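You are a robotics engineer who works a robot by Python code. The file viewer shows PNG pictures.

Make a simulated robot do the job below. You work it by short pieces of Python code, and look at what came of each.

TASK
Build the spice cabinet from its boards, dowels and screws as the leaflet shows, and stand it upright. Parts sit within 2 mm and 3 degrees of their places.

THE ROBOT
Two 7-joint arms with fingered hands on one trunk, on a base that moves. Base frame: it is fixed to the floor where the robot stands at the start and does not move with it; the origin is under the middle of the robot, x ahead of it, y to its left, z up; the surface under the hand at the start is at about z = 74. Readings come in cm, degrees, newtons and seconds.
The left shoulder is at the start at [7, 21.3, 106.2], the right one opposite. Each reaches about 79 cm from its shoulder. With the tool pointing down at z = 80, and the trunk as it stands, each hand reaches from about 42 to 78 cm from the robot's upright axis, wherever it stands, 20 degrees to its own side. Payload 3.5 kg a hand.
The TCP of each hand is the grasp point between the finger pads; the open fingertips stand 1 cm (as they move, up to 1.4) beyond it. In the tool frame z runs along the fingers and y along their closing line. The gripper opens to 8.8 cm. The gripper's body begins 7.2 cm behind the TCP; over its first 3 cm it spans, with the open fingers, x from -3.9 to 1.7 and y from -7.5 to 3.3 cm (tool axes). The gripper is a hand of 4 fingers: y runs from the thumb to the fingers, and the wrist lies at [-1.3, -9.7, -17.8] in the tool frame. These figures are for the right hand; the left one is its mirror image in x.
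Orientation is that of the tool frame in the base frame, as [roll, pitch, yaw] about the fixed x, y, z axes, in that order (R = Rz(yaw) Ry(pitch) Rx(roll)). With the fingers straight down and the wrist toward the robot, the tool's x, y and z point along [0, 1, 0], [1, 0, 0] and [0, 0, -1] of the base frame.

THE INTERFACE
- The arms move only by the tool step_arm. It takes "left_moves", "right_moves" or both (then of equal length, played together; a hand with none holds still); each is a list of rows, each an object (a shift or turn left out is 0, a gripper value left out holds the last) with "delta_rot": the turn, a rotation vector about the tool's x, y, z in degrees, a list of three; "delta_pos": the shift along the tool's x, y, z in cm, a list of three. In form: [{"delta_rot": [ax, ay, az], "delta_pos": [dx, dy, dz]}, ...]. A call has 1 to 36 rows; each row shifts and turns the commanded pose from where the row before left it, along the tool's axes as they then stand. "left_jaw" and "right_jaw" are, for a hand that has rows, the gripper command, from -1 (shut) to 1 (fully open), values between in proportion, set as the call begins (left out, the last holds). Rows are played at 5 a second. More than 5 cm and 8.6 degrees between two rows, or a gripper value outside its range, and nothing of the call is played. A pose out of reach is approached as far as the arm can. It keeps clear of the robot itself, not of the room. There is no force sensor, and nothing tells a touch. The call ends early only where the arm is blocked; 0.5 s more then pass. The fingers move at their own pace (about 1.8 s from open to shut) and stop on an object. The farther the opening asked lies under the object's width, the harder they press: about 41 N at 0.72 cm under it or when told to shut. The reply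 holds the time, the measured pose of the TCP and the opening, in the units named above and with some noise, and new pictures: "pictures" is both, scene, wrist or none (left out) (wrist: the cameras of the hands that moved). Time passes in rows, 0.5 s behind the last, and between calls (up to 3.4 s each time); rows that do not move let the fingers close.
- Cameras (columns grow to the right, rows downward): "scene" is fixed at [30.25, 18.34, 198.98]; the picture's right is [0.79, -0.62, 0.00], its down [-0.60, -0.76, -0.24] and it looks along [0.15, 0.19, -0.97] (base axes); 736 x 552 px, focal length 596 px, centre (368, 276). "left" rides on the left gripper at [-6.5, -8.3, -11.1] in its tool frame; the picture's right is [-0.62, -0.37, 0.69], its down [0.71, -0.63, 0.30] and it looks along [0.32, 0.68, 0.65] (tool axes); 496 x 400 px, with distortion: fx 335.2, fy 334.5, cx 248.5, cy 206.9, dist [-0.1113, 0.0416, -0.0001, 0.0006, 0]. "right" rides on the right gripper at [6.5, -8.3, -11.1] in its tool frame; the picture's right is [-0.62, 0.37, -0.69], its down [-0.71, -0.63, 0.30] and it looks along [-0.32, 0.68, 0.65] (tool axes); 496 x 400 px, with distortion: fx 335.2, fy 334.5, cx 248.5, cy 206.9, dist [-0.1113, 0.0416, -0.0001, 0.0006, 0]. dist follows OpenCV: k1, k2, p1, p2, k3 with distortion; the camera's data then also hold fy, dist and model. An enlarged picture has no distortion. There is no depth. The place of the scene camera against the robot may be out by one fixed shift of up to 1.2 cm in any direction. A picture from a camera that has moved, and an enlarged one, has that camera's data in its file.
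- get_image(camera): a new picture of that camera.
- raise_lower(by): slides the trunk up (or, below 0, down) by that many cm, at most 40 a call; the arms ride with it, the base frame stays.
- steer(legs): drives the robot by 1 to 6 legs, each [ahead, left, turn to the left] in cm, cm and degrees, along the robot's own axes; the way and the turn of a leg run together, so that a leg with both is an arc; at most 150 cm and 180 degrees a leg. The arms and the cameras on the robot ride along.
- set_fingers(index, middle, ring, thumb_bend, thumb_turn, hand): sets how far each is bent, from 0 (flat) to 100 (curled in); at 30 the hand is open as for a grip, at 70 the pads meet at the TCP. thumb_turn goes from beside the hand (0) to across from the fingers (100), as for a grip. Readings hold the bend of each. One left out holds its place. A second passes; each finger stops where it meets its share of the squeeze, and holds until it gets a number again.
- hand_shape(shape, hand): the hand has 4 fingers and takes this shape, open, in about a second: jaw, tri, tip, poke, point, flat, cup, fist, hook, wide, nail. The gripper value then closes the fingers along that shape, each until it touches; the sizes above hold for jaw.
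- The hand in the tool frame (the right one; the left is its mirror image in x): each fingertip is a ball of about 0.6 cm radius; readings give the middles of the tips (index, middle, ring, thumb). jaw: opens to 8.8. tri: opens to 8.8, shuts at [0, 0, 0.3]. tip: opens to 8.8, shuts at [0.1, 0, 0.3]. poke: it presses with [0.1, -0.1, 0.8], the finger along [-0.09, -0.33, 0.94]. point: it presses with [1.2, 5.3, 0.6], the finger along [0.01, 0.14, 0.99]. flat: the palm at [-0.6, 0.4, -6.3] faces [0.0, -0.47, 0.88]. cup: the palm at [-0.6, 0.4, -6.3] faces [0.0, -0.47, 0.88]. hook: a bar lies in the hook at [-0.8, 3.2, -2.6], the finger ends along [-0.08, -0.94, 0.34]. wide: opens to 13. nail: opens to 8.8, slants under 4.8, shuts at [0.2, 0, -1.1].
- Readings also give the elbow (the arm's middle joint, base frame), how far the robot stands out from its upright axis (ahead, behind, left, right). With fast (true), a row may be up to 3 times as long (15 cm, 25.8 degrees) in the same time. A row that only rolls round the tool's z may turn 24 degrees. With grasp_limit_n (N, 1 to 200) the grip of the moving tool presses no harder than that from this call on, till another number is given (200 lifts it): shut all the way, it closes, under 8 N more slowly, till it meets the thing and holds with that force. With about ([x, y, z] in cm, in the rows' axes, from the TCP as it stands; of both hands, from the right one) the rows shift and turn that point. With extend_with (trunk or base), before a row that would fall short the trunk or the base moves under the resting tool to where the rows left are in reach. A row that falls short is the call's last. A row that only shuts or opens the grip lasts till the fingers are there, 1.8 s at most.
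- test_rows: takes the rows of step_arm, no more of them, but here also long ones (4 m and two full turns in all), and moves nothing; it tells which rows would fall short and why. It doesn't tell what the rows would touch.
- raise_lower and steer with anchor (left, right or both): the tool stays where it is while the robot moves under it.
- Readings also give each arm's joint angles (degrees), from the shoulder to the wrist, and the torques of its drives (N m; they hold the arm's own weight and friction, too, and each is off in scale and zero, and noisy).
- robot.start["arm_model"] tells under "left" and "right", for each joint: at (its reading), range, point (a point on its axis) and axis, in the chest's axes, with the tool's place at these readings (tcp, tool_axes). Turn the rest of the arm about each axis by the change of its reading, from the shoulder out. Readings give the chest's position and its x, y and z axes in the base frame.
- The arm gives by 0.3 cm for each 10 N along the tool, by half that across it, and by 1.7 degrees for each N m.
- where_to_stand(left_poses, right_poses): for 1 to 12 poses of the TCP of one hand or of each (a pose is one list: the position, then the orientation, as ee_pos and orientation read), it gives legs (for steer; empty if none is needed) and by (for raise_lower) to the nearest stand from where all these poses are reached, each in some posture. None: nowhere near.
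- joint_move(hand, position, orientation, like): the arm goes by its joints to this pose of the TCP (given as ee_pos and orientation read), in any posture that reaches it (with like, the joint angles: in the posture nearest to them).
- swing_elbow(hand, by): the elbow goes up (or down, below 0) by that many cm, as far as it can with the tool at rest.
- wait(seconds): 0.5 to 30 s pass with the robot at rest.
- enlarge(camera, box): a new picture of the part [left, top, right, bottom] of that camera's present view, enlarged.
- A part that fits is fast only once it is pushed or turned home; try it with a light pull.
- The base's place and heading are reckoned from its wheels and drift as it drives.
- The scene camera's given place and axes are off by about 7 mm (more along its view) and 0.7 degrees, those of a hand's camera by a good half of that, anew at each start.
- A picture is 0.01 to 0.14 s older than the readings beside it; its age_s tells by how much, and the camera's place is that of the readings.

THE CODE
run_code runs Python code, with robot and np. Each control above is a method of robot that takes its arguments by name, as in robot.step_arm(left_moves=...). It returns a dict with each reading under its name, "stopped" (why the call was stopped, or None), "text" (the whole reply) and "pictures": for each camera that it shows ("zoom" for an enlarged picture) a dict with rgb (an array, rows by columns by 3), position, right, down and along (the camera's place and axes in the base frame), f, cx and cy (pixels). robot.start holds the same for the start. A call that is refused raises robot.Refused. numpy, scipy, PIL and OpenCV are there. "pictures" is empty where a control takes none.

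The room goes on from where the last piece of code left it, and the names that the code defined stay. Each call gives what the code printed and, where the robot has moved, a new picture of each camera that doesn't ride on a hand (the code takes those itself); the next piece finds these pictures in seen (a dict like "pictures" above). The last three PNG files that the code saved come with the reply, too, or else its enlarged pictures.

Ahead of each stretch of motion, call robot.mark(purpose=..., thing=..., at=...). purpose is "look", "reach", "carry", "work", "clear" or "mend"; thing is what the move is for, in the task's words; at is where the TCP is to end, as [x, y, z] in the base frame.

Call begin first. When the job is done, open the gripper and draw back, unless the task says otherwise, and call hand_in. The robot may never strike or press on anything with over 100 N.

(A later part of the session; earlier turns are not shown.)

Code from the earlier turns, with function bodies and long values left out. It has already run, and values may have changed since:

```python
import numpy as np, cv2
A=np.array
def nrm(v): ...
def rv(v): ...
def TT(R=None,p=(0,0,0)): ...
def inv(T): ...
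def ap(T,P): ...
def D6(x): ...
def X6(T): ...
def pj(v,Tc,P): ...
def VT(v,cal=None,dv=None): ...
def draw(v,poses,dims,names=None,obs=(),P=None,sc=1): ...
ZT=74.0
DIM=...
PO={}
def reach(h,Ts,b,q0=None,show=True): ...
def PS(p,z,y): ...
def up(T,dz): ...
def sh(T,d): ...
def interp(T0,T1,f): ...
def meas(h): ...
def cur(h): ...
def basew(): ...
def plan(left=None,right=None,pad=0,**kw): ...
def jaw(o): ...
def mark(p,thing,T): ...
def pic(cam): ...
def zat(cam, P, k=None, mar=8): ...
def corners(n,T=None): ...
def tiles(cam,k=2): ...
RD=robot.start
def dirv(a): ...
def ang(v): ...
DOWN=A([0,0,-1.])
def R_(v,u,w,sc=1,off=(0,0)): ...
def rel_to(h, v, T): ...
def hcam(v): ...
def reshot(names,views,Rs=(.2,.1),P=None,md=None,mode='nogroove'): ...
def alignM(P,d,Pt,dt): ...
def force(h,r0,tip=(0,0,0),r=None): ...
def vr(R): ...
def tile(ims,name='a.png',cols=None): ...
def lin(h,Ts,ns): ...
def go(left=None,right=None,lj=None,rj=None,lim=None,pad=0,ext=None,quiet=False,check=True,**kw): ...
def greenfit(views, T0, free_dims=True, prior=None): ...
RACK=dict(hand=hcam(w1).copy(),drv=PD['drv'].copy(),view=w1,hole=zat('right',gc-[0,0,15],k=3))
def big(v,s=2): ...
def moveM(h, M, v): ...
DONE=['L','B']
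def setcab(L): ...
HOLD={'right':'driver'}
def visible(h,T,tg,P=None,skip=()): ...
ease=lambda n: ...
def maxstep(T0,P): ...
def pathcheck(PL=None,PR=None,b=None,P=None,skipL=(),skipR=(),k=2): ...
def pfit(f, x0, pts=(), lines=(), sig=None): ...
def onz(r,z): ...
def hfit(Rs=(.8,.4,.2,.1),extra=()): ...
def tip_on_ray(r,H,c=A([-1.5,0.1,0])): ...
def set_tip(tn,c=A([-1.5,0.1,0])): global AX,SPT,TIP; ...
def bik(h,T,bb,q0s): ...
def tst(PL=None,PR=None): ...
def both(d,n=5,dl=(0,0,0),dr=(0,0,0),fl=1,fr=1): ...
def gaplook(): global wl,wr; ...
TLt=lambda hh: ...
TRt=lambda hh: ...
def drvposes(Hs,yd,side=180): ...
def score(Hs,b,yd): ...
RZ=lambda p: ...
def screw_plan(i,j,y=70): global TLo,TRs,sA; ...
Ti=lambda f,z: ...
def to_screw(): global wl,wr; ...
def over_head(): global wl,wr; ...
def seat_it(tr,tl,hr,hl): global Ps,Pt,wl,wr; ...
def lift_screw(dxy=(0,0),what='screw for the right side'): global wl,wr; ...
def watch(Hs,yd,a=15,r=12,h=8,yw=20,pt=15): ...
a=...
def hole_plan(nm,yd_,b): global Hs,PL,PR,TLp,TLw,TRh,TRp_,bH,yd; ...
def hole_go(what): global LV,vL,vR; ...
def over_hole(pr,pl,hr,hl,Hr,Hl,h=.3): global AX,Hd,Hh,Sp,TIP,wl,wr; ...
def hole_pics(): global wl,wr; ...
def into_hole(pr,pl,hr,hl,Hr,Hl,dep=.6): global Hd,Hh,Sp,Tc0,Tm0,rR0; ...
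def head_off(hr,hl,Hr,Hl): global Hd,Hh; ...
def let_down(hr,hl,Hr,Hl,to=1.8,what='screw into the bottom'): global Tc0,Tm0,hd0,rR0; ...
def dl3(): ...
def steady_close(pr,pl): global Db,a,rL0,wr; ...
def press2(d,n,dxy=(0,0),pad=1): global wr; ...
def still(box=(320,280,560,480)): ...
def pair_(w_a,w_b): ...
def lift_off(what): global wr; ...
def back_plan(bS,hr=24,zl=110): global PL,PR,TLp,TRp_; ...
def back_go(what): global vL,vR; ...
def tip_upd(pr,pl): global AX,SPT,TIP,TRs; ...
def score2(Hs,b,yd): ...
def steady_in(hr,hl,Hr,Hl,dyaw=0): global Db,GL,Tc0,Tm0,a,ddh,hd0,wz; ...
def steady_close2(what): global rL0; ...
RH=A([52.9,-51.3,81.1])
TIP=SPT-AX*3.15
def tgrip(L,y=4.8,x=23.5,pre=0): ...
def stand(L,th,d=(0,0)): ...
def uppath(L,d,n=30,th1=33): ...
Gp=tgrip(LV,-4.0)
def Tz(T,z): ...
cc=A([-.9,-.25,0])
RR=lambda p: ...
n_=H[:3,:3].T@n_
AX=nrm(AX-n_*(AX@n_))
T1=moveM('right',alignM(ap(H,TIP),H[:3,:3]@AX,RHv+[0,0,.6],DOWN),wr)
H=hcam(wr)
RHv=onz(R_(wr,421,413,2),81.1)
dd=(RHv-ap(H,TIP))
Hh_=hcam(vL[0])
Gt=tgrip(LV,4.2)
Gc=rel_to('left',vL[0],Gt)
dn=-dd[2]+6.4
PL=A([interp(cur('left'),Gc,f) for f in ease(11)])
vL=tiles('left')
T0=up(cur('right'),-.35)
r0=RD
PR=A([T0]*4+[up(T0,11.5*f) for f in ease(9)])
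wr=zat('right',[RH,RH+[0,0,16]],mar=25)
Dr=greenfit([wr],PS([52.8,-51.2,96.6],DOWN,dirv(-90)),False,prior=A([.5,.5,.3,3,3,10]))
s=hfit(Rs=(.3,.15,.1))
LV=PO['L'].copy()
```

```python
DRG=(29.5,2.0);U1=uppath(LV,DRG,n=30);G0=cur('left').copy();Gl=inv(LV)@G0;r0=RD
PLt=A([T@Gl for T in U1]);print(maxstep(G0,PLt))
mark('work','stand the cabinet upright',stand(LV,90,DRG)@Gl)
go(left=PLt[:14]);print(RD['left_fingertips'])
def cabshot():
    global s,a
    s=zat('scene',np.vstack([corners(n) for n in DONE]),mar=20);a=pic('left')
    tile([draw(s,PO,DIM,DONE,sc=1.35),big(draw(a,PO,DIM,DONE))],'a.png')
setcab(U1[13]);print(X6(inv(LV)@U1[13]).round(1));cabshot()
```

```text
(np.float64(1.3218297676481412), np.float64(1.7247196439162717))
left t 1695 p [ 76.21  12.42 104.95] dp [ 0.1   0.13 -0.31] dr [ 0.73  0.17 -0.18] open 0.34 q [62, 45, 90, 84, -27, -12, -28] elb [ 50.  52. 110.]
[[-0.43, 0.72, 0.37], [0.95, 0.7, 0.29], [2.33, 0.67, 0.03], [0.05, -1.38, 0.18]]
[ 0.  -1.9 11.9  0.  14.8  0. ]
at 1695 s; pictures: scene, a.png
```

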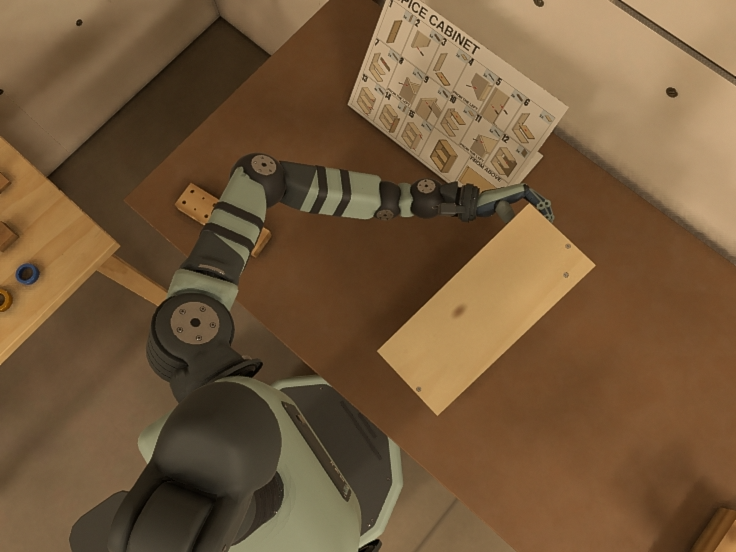

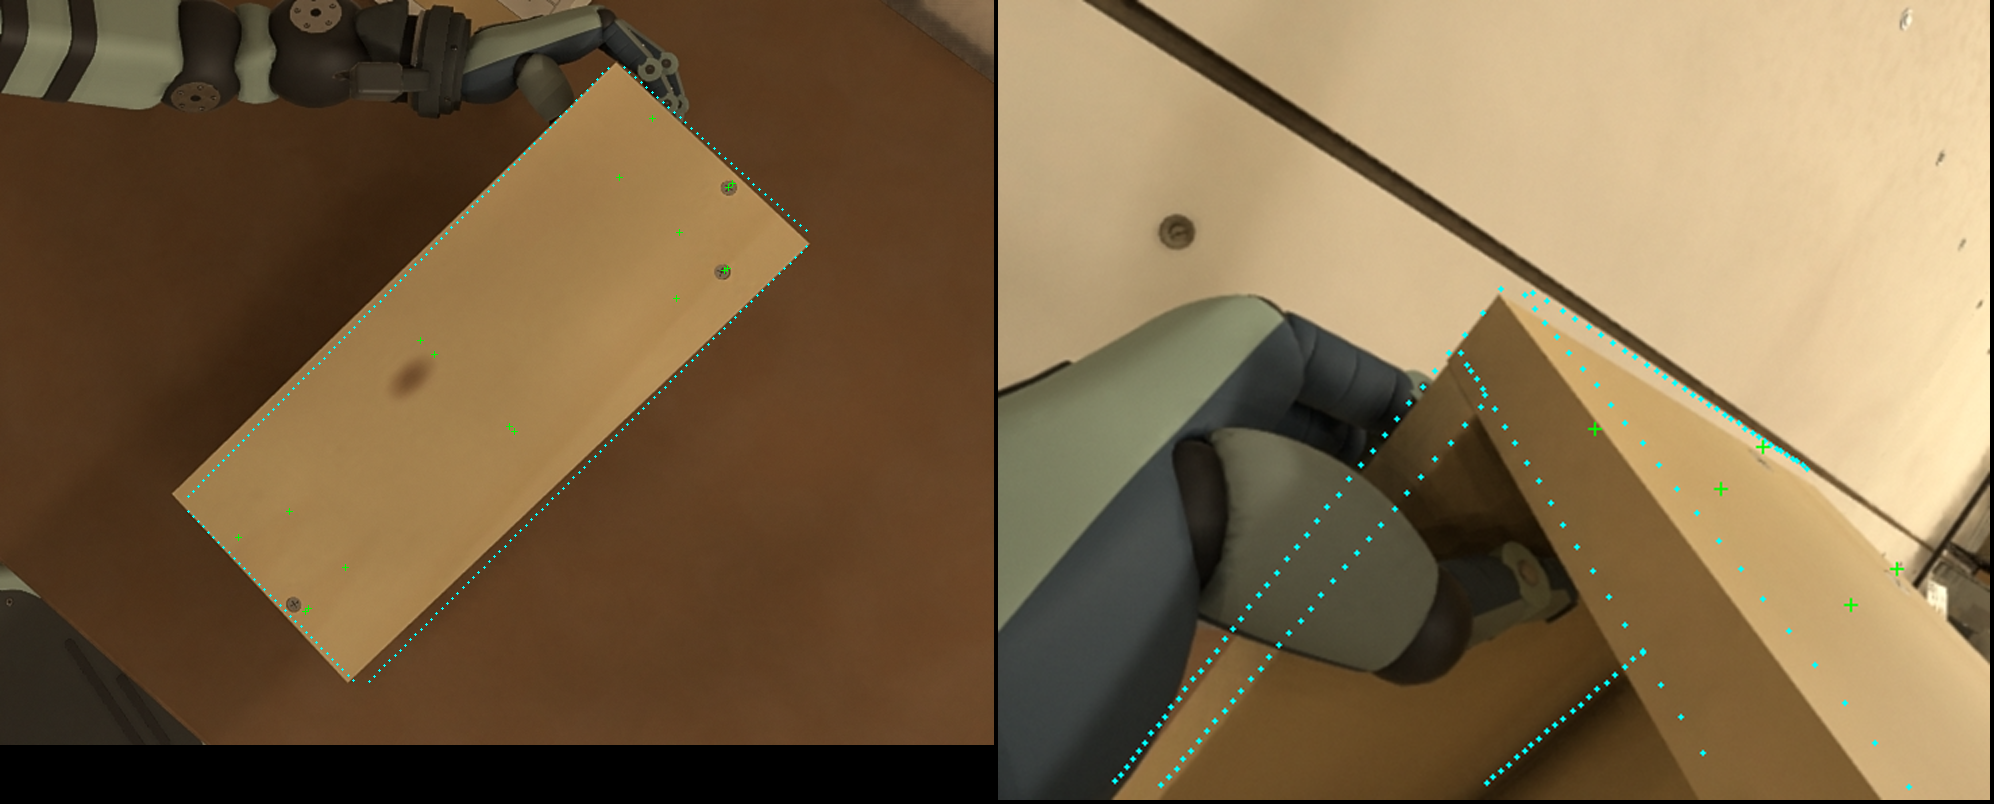

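```python
go(left=PLt[14:],pad=1);print(RD['left_fingertips'])
setcab(U1[-1]);cabshot()
```

```text
left t 1699 p [ 82.57  14.5  111.69] dp [ 0.01  0.05 -0.24] dr [ 0.23  0.13 -0.36] open 0.32 q [68, 36, 94, 60, -34, -30, -29] elb [ 52.  48. 111.]
[[-0.4, 0.63, 0.33], [0.95, 0.7, 0.29], [2.37, 0.66, -0.02], [0.14, -1.5, 0.11]]
at 1699 s; pictures: scene, a.png
```

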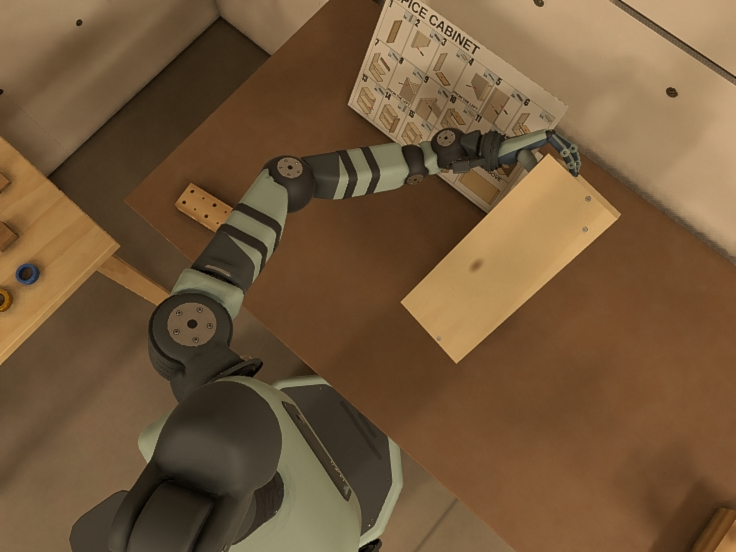

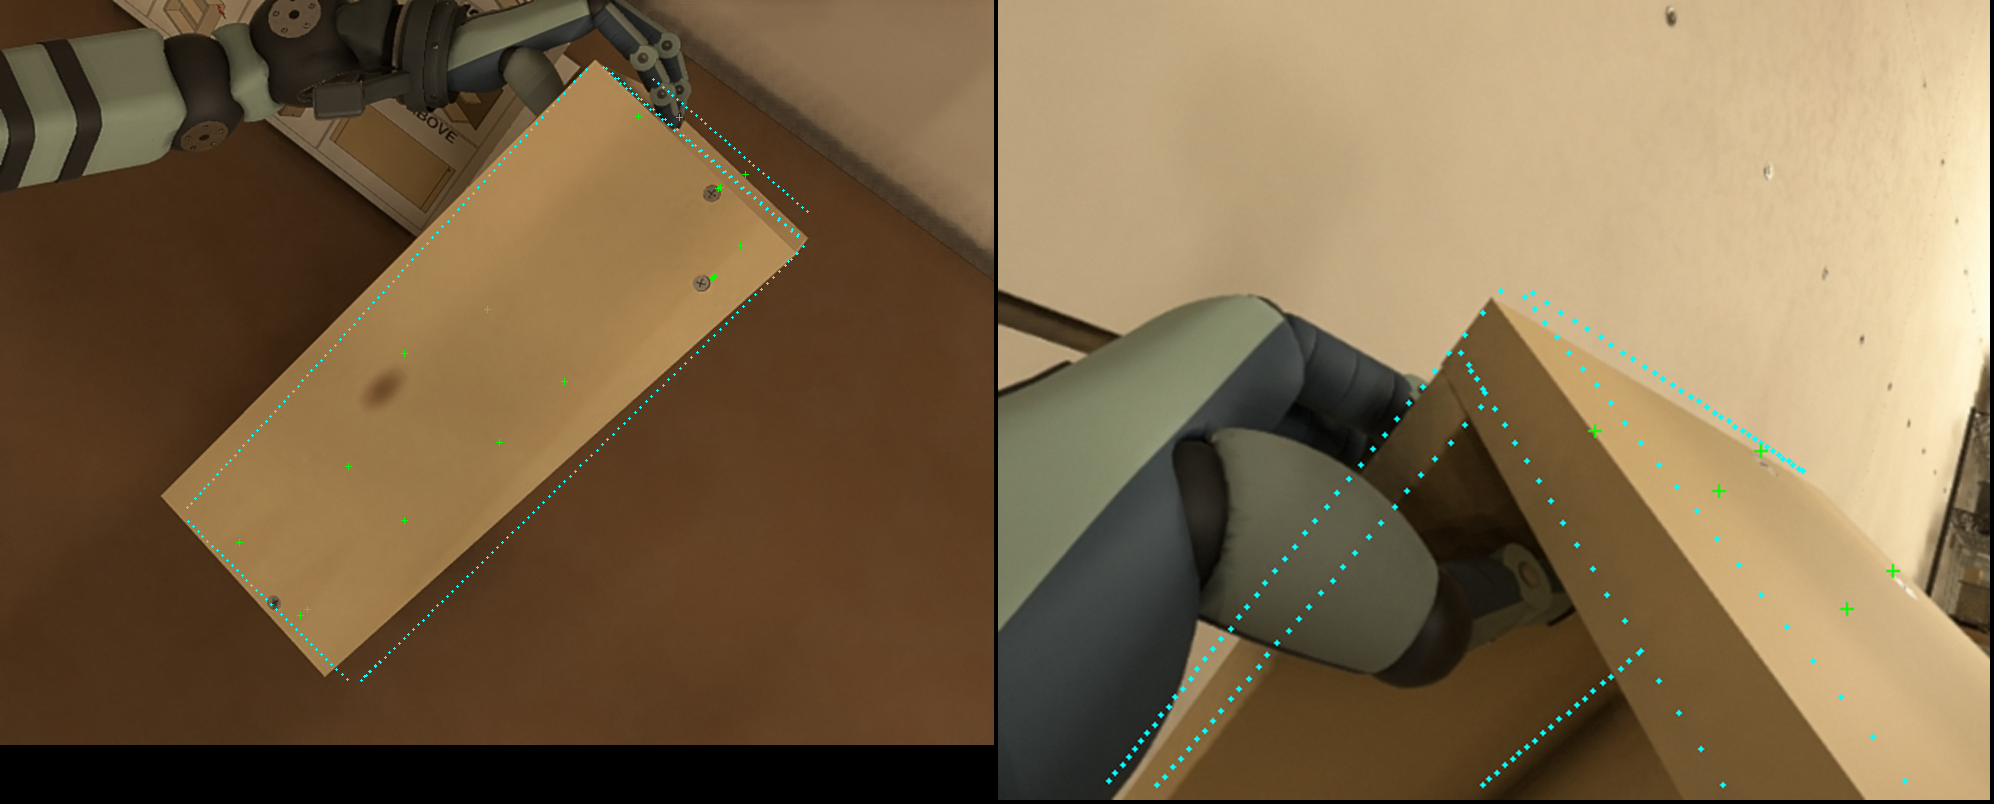

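```python
def fcab(x): return PS([x[0],x[1],ZT],dirv(x[2]),dirv(x[2]-90))@TT(rv([0,x[3],0]))
pts=[(s,1.35,(596,61),[28,0,34]),(s,1.35,(161,496),[28,0,0]),(s,1.35,(325,676),[28,14,0]),(s,1.35,(808,238),[0,14,34]),(s,1.35,(711,193),[28,9,33.25]),(s,1.35,(702,283),[28,11.95,29.8]),(s,1.35,(274,602),[28,9,.75])]
x,L=pfit(fcab,A([67.7,20,-5,33.]),pts=pts)
x6,L6=pfit(lambda y:L@D6(y),np.zeros(6),pts=pts);print(ap(L6,[[0,0,0],[0,14,0]]).round(2))
print('grip in cab',(inv(L)@meas('left')).round(2),vr((inv(Gl)@inv(L)@cur('left'))[:3,:3]).round(1))
L0=fcab([x[0],x[1],x[2],0]);print('foot',ap(stand(L0,90),[[0,0,0],[0,14,0],[28,0,0],[28,14,0]]).round(1).tolist())
setcab(L);tile([draw(s,PO,DIM,DONE,sc=1.35),big(draw(a,PO,DIM,DONE))],'a.png')
```

```text
[67.12 20.81 -8.01 31.67] res 0.09
[-0.2  -0.1  -0.01 -0.07  0.05  0.16] res 0.05
[[67.23 20.89 73.81]
 [65.28  7.03 73.77]]
grip in cab [[-1.    0.02 -0.02 23.6 ]
 [-0.02 -0.03  1.    4.1 ]
 [ 0.02  1.    0.04 33.57]
 [ 0.    0.    0.    1.  ]] [-2.5  1.6  1.3]
foot [[67.1, 20.8, 74.0], [65.2, 6.9, 74.0], [39.4, 24.7, 74.0], [37.4, 10.8, 74.0]]
at 1699 s; pictures: a.png
```

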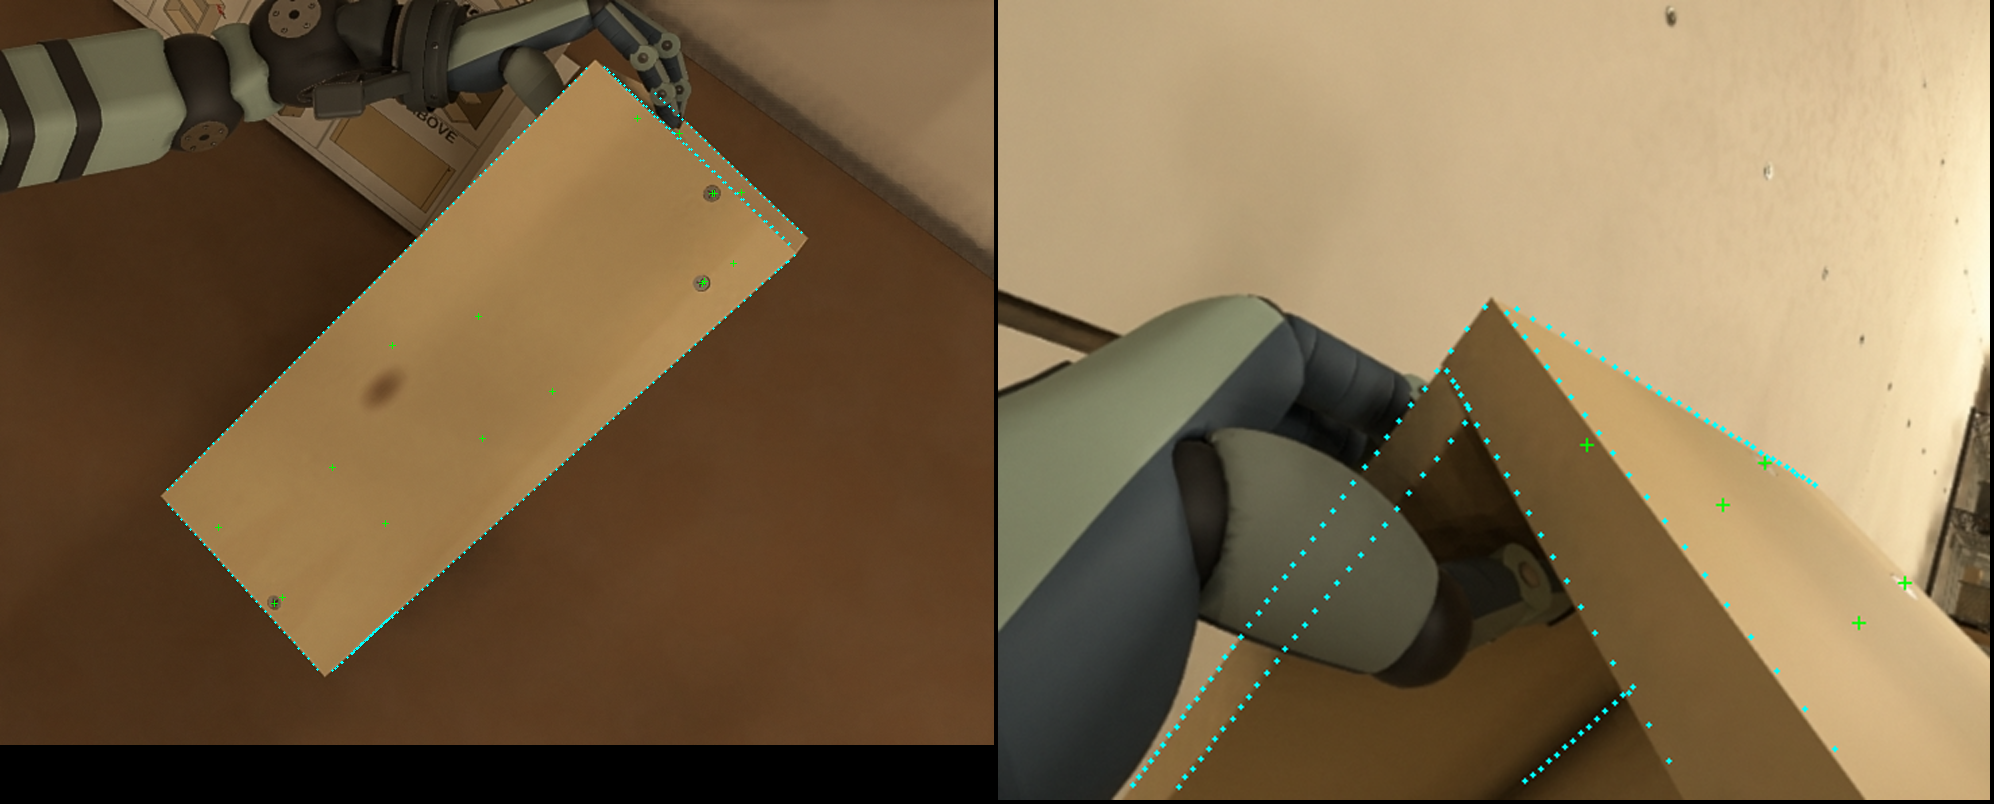

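```python
Gm=inv(L)@meas('left');Gm[:3,:3]=(inv(L)@cur('left'))[:3,:3];off=cur('left')[:3,3]-meas('left')[:3,3]
Gn=Gl.copy();Gn[:3,3]=[23.55,4.15,33.5]
def arcpose(th,g,dz): return sh(stand(L0,th)@interp(Gm,Gn,g),off*(1-g)+A([0,0,dz])*g)
TH=x[3]+(74-x[3])*ease(17);P2=A([arcpose(t,np.clip((t-x[3])/25,0,1),.2) for t in TH]);print(maxstep(cur('left'),P2))
reach('left',[P2[-1],arcpose(90,1,0),arcpose(90,1,0)@TT(None,[0,0,-8])],basew(),RD['left_joint angles'])
go(left=P2,pad=1);print(RD['left_fingertips'])
setcab(stand(L0,74));cabshot()
```

```text
(np.float64(2.7913579167145834), np.float64(3.746026496295096))
 q [ 56.  64.  81. 121. -52. -35. -87.] err 0.0 mar 23 elb [ 44.  60. 111.] wr [ 54.  36. 103.]
 q [  53.   66.   66.  127.  -52.  -51. -118.] err 0.0 mar 17 elb [ 43.  61. 110.] wr [47. 37. 98.]
 q [  32.   78.   88.  123.  -58.  -64. -103.] err 0.0 mar 21 elb [ 37.  65. 112.] wr [48. 45. 98.]
left t 1703 p [ 53.32  18.77 112.72] dp [ 0.05  0.21 -0.16] dr [ 0.16  0.03 -0.36] open 0.27 q [58, 65, 79, 121, -53, -36, -86] elb [ 44.  61. 112.]
[[-0.48, 0.43, 0.36], [1.08, 0.62, 0.27], [2.32, 0.61, -0.03], [-0.03, -1.5, 0.17]]
at 1703 s; pictures: scene, a.png
```

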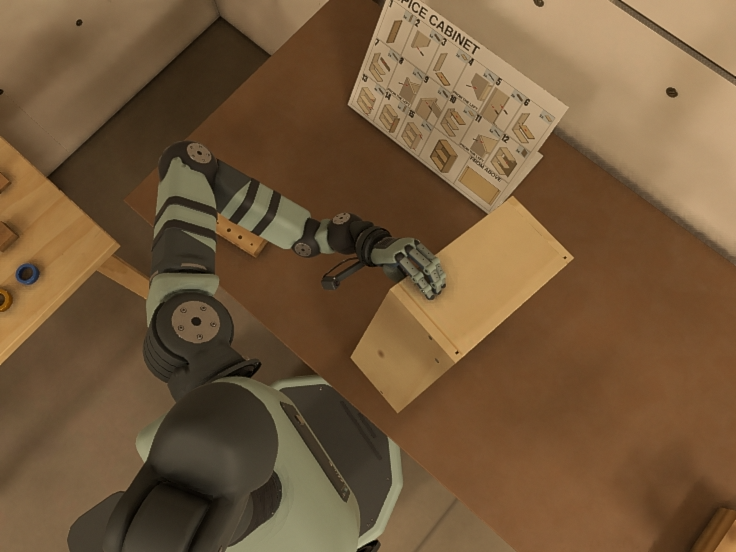

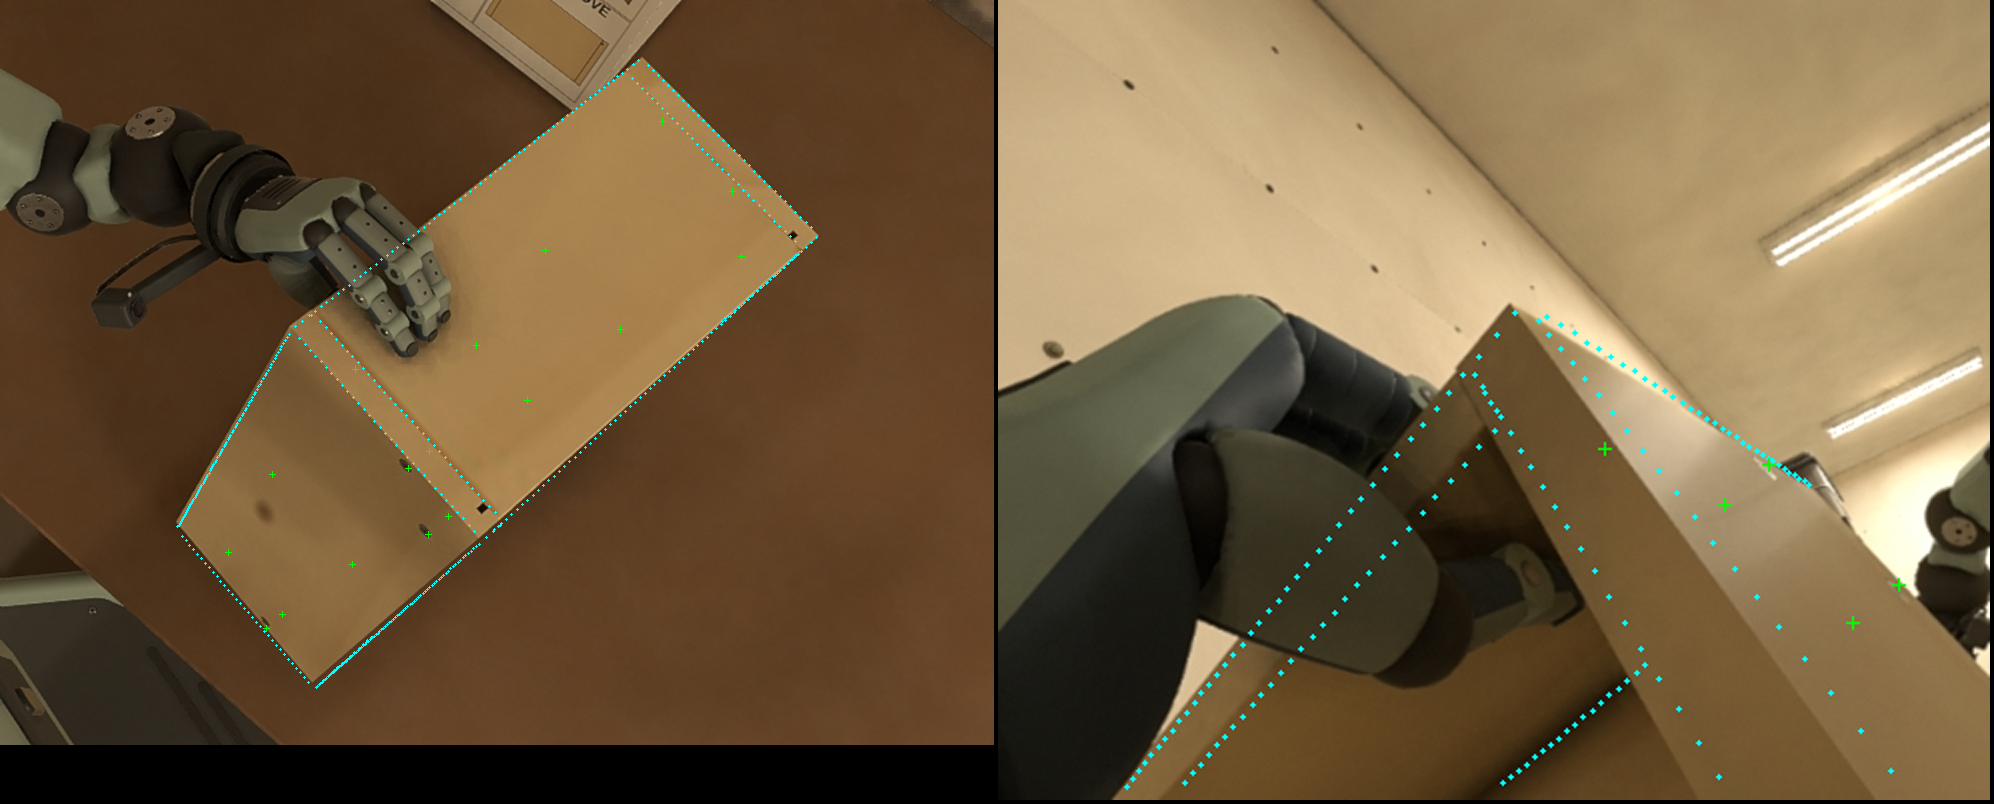

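```python
P3=A([arcpose(74+16*f,1,.2-.3*f) for f in ease(11)]);print(maxstep(cur('left'),P3))
go(left=P3,pad=1);print(RD['left_fingertips'])
setcab(stand(L0,90));s=hfit(Rs=(.6,.3,.15)) if False else None
cabshot()
```

```text
(np.float64(1.6471874962249788), np.float64(2.2770374123725308))
left t 1706 p [ 43.53  20.33 107.52] dp [0.3  0.35 0.14] dr [-0.37 -0.4   0.07] open 0.29 q [50, 67, 69, 127, -52, -53, -117] elb [ 42.  62. 111.]
[[-0.51, 0.74, 0.37], [0.81, 0.76, 0.34], [2.39, 0.81, 0.06], [-0.01, -1.25, 0.18]]
at 1706 s; pictures: scene, a.png
```

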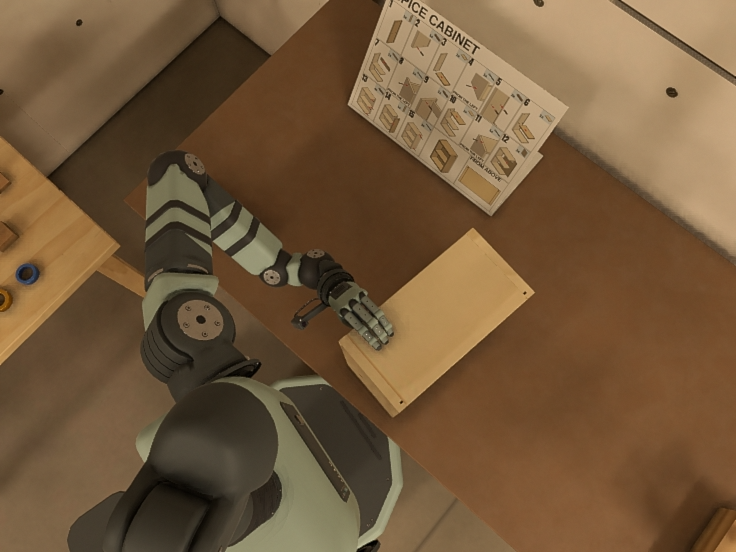

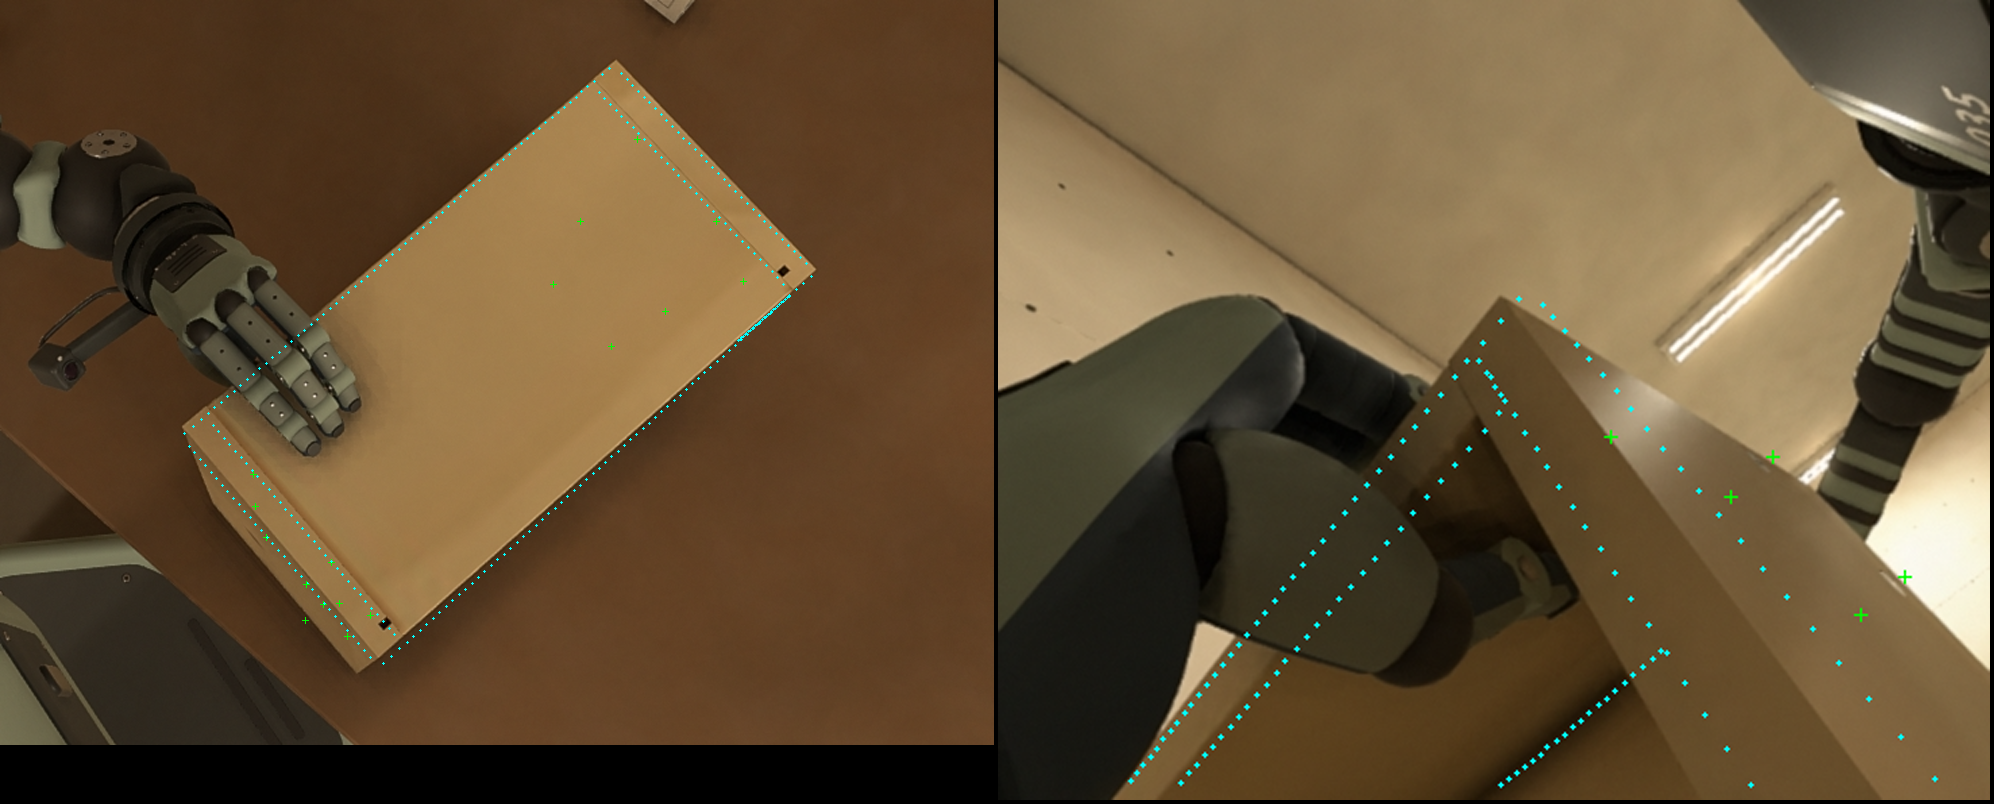

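```python
s=hfit(Rs=(.5,.3,.15,.1)) if False else s
def fup(x): return stand(fcab([x[0],x[1],x[2],0]),90)
x,LU=pfit(fup,A([67.1,20.8,-8.]),pts=[(s,1.35,(616,61),[0,0,34]),(s,1.35,(816,269),[0,14,34]),(s,1.35,(183,427),[28,0,34]),(s,1.35,(358,672),[28,14,0]),(s,1.35,(213,500),[28,0,0])]);setcab(LU)
tg=ap(LU,[[x_,0,z_] for x_ in(0,28) for z_ in(0,34)]+[[14,11,30],[14,0,16]])
res=[]
for u_ in(48,54,60):
  for v_ in(46,52,58):
    for z_ in(92,100):
      for yw in(-135,-120,-105):
        for pt in(0,12,25):
            z=nrm(dirv(yw)*np.cos(np.radians(pt))+A(DOWN)*np.sin(np.radians(pt)));T=PS([u_,v_,z_],z,dirv(yw+90))
            n=sum(visible('left',T,A([t]),PO,DONE) for t in tg)
            if n>=4: res.append((n,bik('left',T,basew(),[[50,67,80,100,-40,-30,-30]])[0],u_,v_,z_,yw,pt))
res.sort(reverse=True);print(res[:15])
```

```text
[67.56 20.83 -8.68] res 0.15
[(5, 31, 54, 58, 100, -120, 25), (5, 12, 48, 58, 100, -135, 12), (5, 8, 54, 58, 100, -135, 12), (5, -51, 54, 58, 92, -135, 0), (4, 44, 54, 52, 100, -120, 25), (4, 43, 48, 52, 92, -105, 12), (4, 38, 60, 46, 100, -135, 25), (4, 35, 48, 58, 100, -105, 12), (4, 34, 48, 58, 92, -105, 12), (4, 34, 48, 58, 92, -120, 25), (4, 33, 48, 58, 100, -105, 25), (4, 33, 48, 58, 100, -120, 25), (4, 33, 48, 52, 100, -135, 25), (4, 29, 48, 52, 100, -105, 25), (4, 28, 48, 52, 100, -120, 0)]
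at 1706 s; pictures: none, as the robot has not moved
```

```python
z=nrm(dirv(-119)*np.cos(np.radians(24))+A(DOWN)*np.sin(np.radians(24)));Te=PS([54,57,100],z,dirv(-29))
T0=up(cur('left'),.1);T1=T0@TT(None,[0,0,-8])
PL=A([T0]*4+plan(left=[(T0@TT(None,[0,0,-3]),8),(T1,12),interp(T1,Te,.5),Te])['left']);print(len(PL));pathcheck(PL,k=2)
assert tst(PL)
mark('clear','spice cabinet',Te)
go(left=PL,lj=jaw(6.0))
s=hfit(Rs=(.5,.3,.15,.1)) if False else zat('scene',np.vstack([corners(n) for n in DONE]),mar=15)
a=pic('left');tile([big(s),big(a)],'a.png')
```

```text
23
margin L [17, 17, 17, 18, 20, 20, 13, 32, 40, 41, 36, 33]
margin R [42, 44, 44, 44, 44, 44, 44, 44, 44, 44, 44, 44]
world L [-1, -1, -1, 1, 3, 7, 11, 15, 19, 21, 22, 22]
world R [4, 4, 4, 4, 4, 4, 4, 4, 4, 4, 4, 4]
pair [38, 38, 39, 41, 45, 50, 55, 59, 59, 59, 59, 59]
every row is in reach
left t 1713 p [54.15 57.16 99.81] dp [ 0.15  0.16 -0.19] dr [ 0.01 -0.19 -0.44] open 6.05 q [40, 97, 89, 73, -47, -83, -14] elb [ 32.  67. 121.]
picture scaled by 0.8091
at 1713 s; pictures: scene, a.png
```

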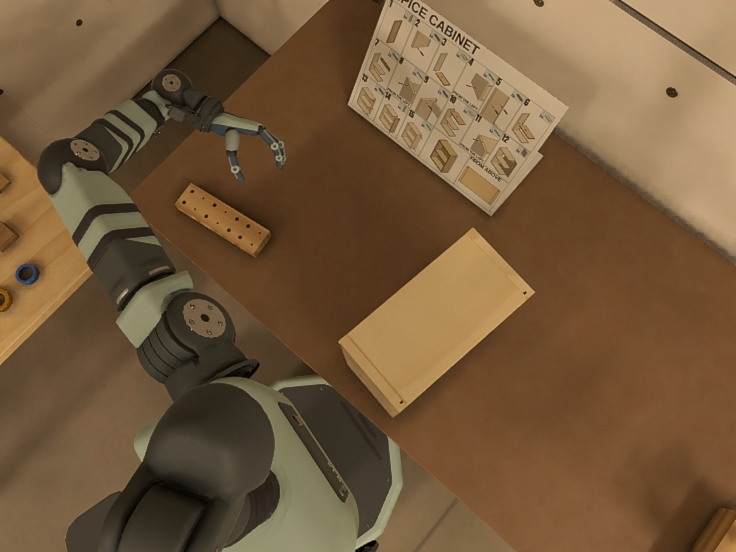

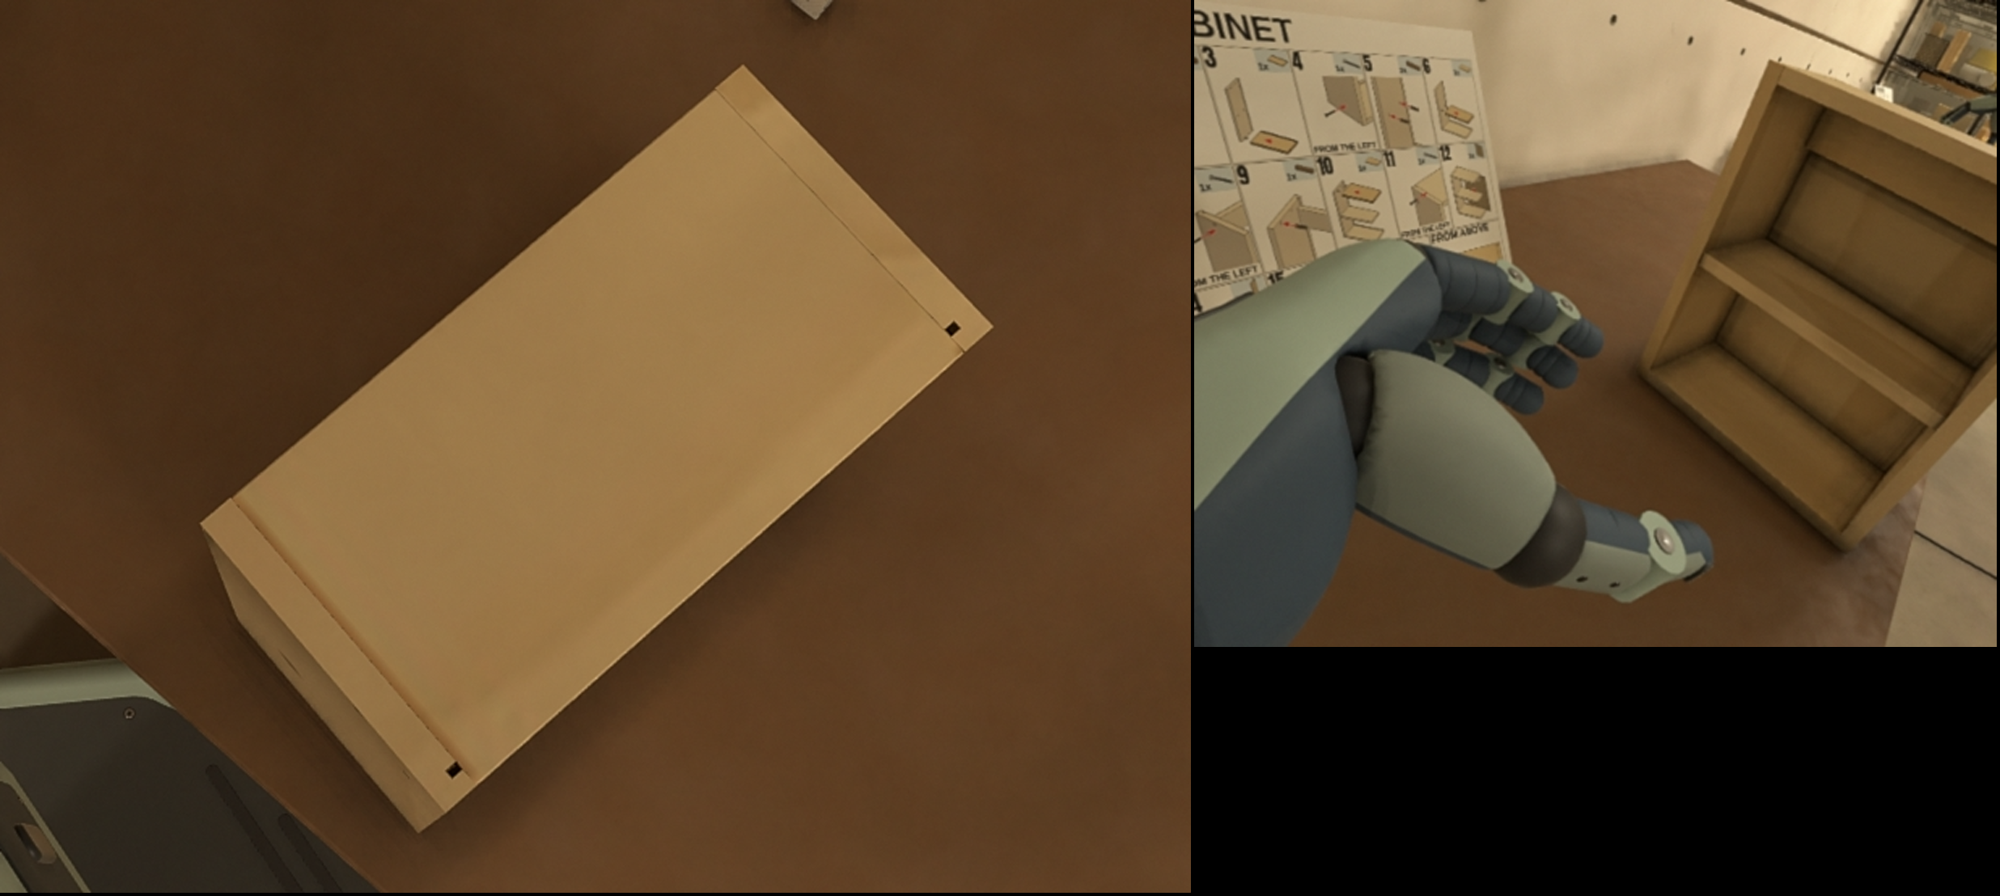

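```python
s=hfit(Rs=(.5,.3,.15,.1));LU=PO['L'].copy();print(LU.round(3))
def cz(cam,p,k=6,w=110,sc=2):
    v=zat(cam,ap(LU,p),k=k);q=pj(v,VT(v),A([ap(LU,p)]))[0].astype(int);h_,w_=v['rgb'].shape[:2];x0=int(np.clip(q[0]-w,0,w_-2*w));y0=int(np.clip(q[1]-w,0,h_-2*w))
    im=cv2.resize(v['rgb'][y0:y0+2*w,x0:x0+2*w],None,fx=sc,fy=sc,interpolation=cv2.INTER_CUBIC).astype(float);lo,hi=np.percentile(im,.5),np.percentile(im,99.7)
    d=pj(v,VT(v),ap(LU,[p,A(p)+[.2,0,0],A(p)+[0,.2,0],A(p)+[0,0,.2]]));print(cam,p,'2 mm in px',((d[1:]-d[0])*sc).round(1).tolist())
    return np.clip((im-lo)/(hi-lo)*255,0,255).astype(np.uint8)
r1=np.hstack([cz('scene',p,w=80,sc=3) for p in([1.5,0,34],[1.5,14,34],[26.5,0,34],[26.5,14,34])])
r2=np.hstack([cz('left',p,w=120,sc=2) for p in([1.5,0,33.25],[1.5,0,15.75],[1.5,0,.75],[26.5,0,.75])])
r3=np.hstack([cz('left',p,w=120,sc=2) for p in([26.5,0,15.75],[1.5,11.3,30],[1.5,12.8,16.5],[1.5,12.8,1.5])])
from PIL import Image
Image.fromarray(np.vstack([r1,r2,r3])).save('a.png')
```

```text
cab moved [0.06 0.01 0.   0.   0.   0.16] origin [67.5  20.82 73.98]
[[-0.989 -0.148  0.    67.497]
 [ 0.148 -0.989 -0.    20.824]
 [ 0.     0.     1.    73.985]
 [ 0.     0.     0.     1.   ]]
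scene [1.5, 0, 34] 2 mm in px [[-16.6, 14.0], [15.5, 16.3], [3.4, -7.3]]
scene [1.5, 14, 34] 2 mm in px [[-16.8, 14.9], [16.4, 17.3], [5.8, -5.1]]
scene [26.5, 0, 34] 2 mm in px [[-18.0, 15.2], [15.1, 17.7], [-1.1, -3.7]]
scene [26.5, 14, 34] 2 mm in px [[-18.2, 16.2], [16.1, 18.9], [1.2, -1.1]]
left [1.5, 0, 33.25] 2 mm in px [[13.9, 5.7], [7.6, 1.7], [7.9, -17.7]]
left [1.5, 0, 15.75] 2 mm in px [[11.2, 7.6], [8.4, -2.1], [5.8, -12.8]]
left [1.5, 0, 0.75] 2 mm in px [[9.2, 7.9], [8.1, -3.7], [4.3, -9.6]]
left [26.5, 0, 0.75] 2 mm in px [[13.0, 11.3], [5.6, -7.4], [7.9, -8.3]]
left [26.5, 0, 15.75] 2 mm in px [[17.4, 11.8], [4.3, -6.3], [11.6, -12.2]]
left [1.5, 11.3, 30] 2 mm in px [[12.1, 5.4], [5.7, 0.6], [7.2, -14.1]]
left [1.5, 12.8, 16.5] 2 mm in px [[10.3, 6.2], [6.0, -1.4], [5.8, -11.1]]
left [1.5, 12.8, 1.5] 2 mm in px [[8.7, 6.6], [6.2, -2.8], [4.5, -8.8]]
at 1713 s; pictures: a.png
```

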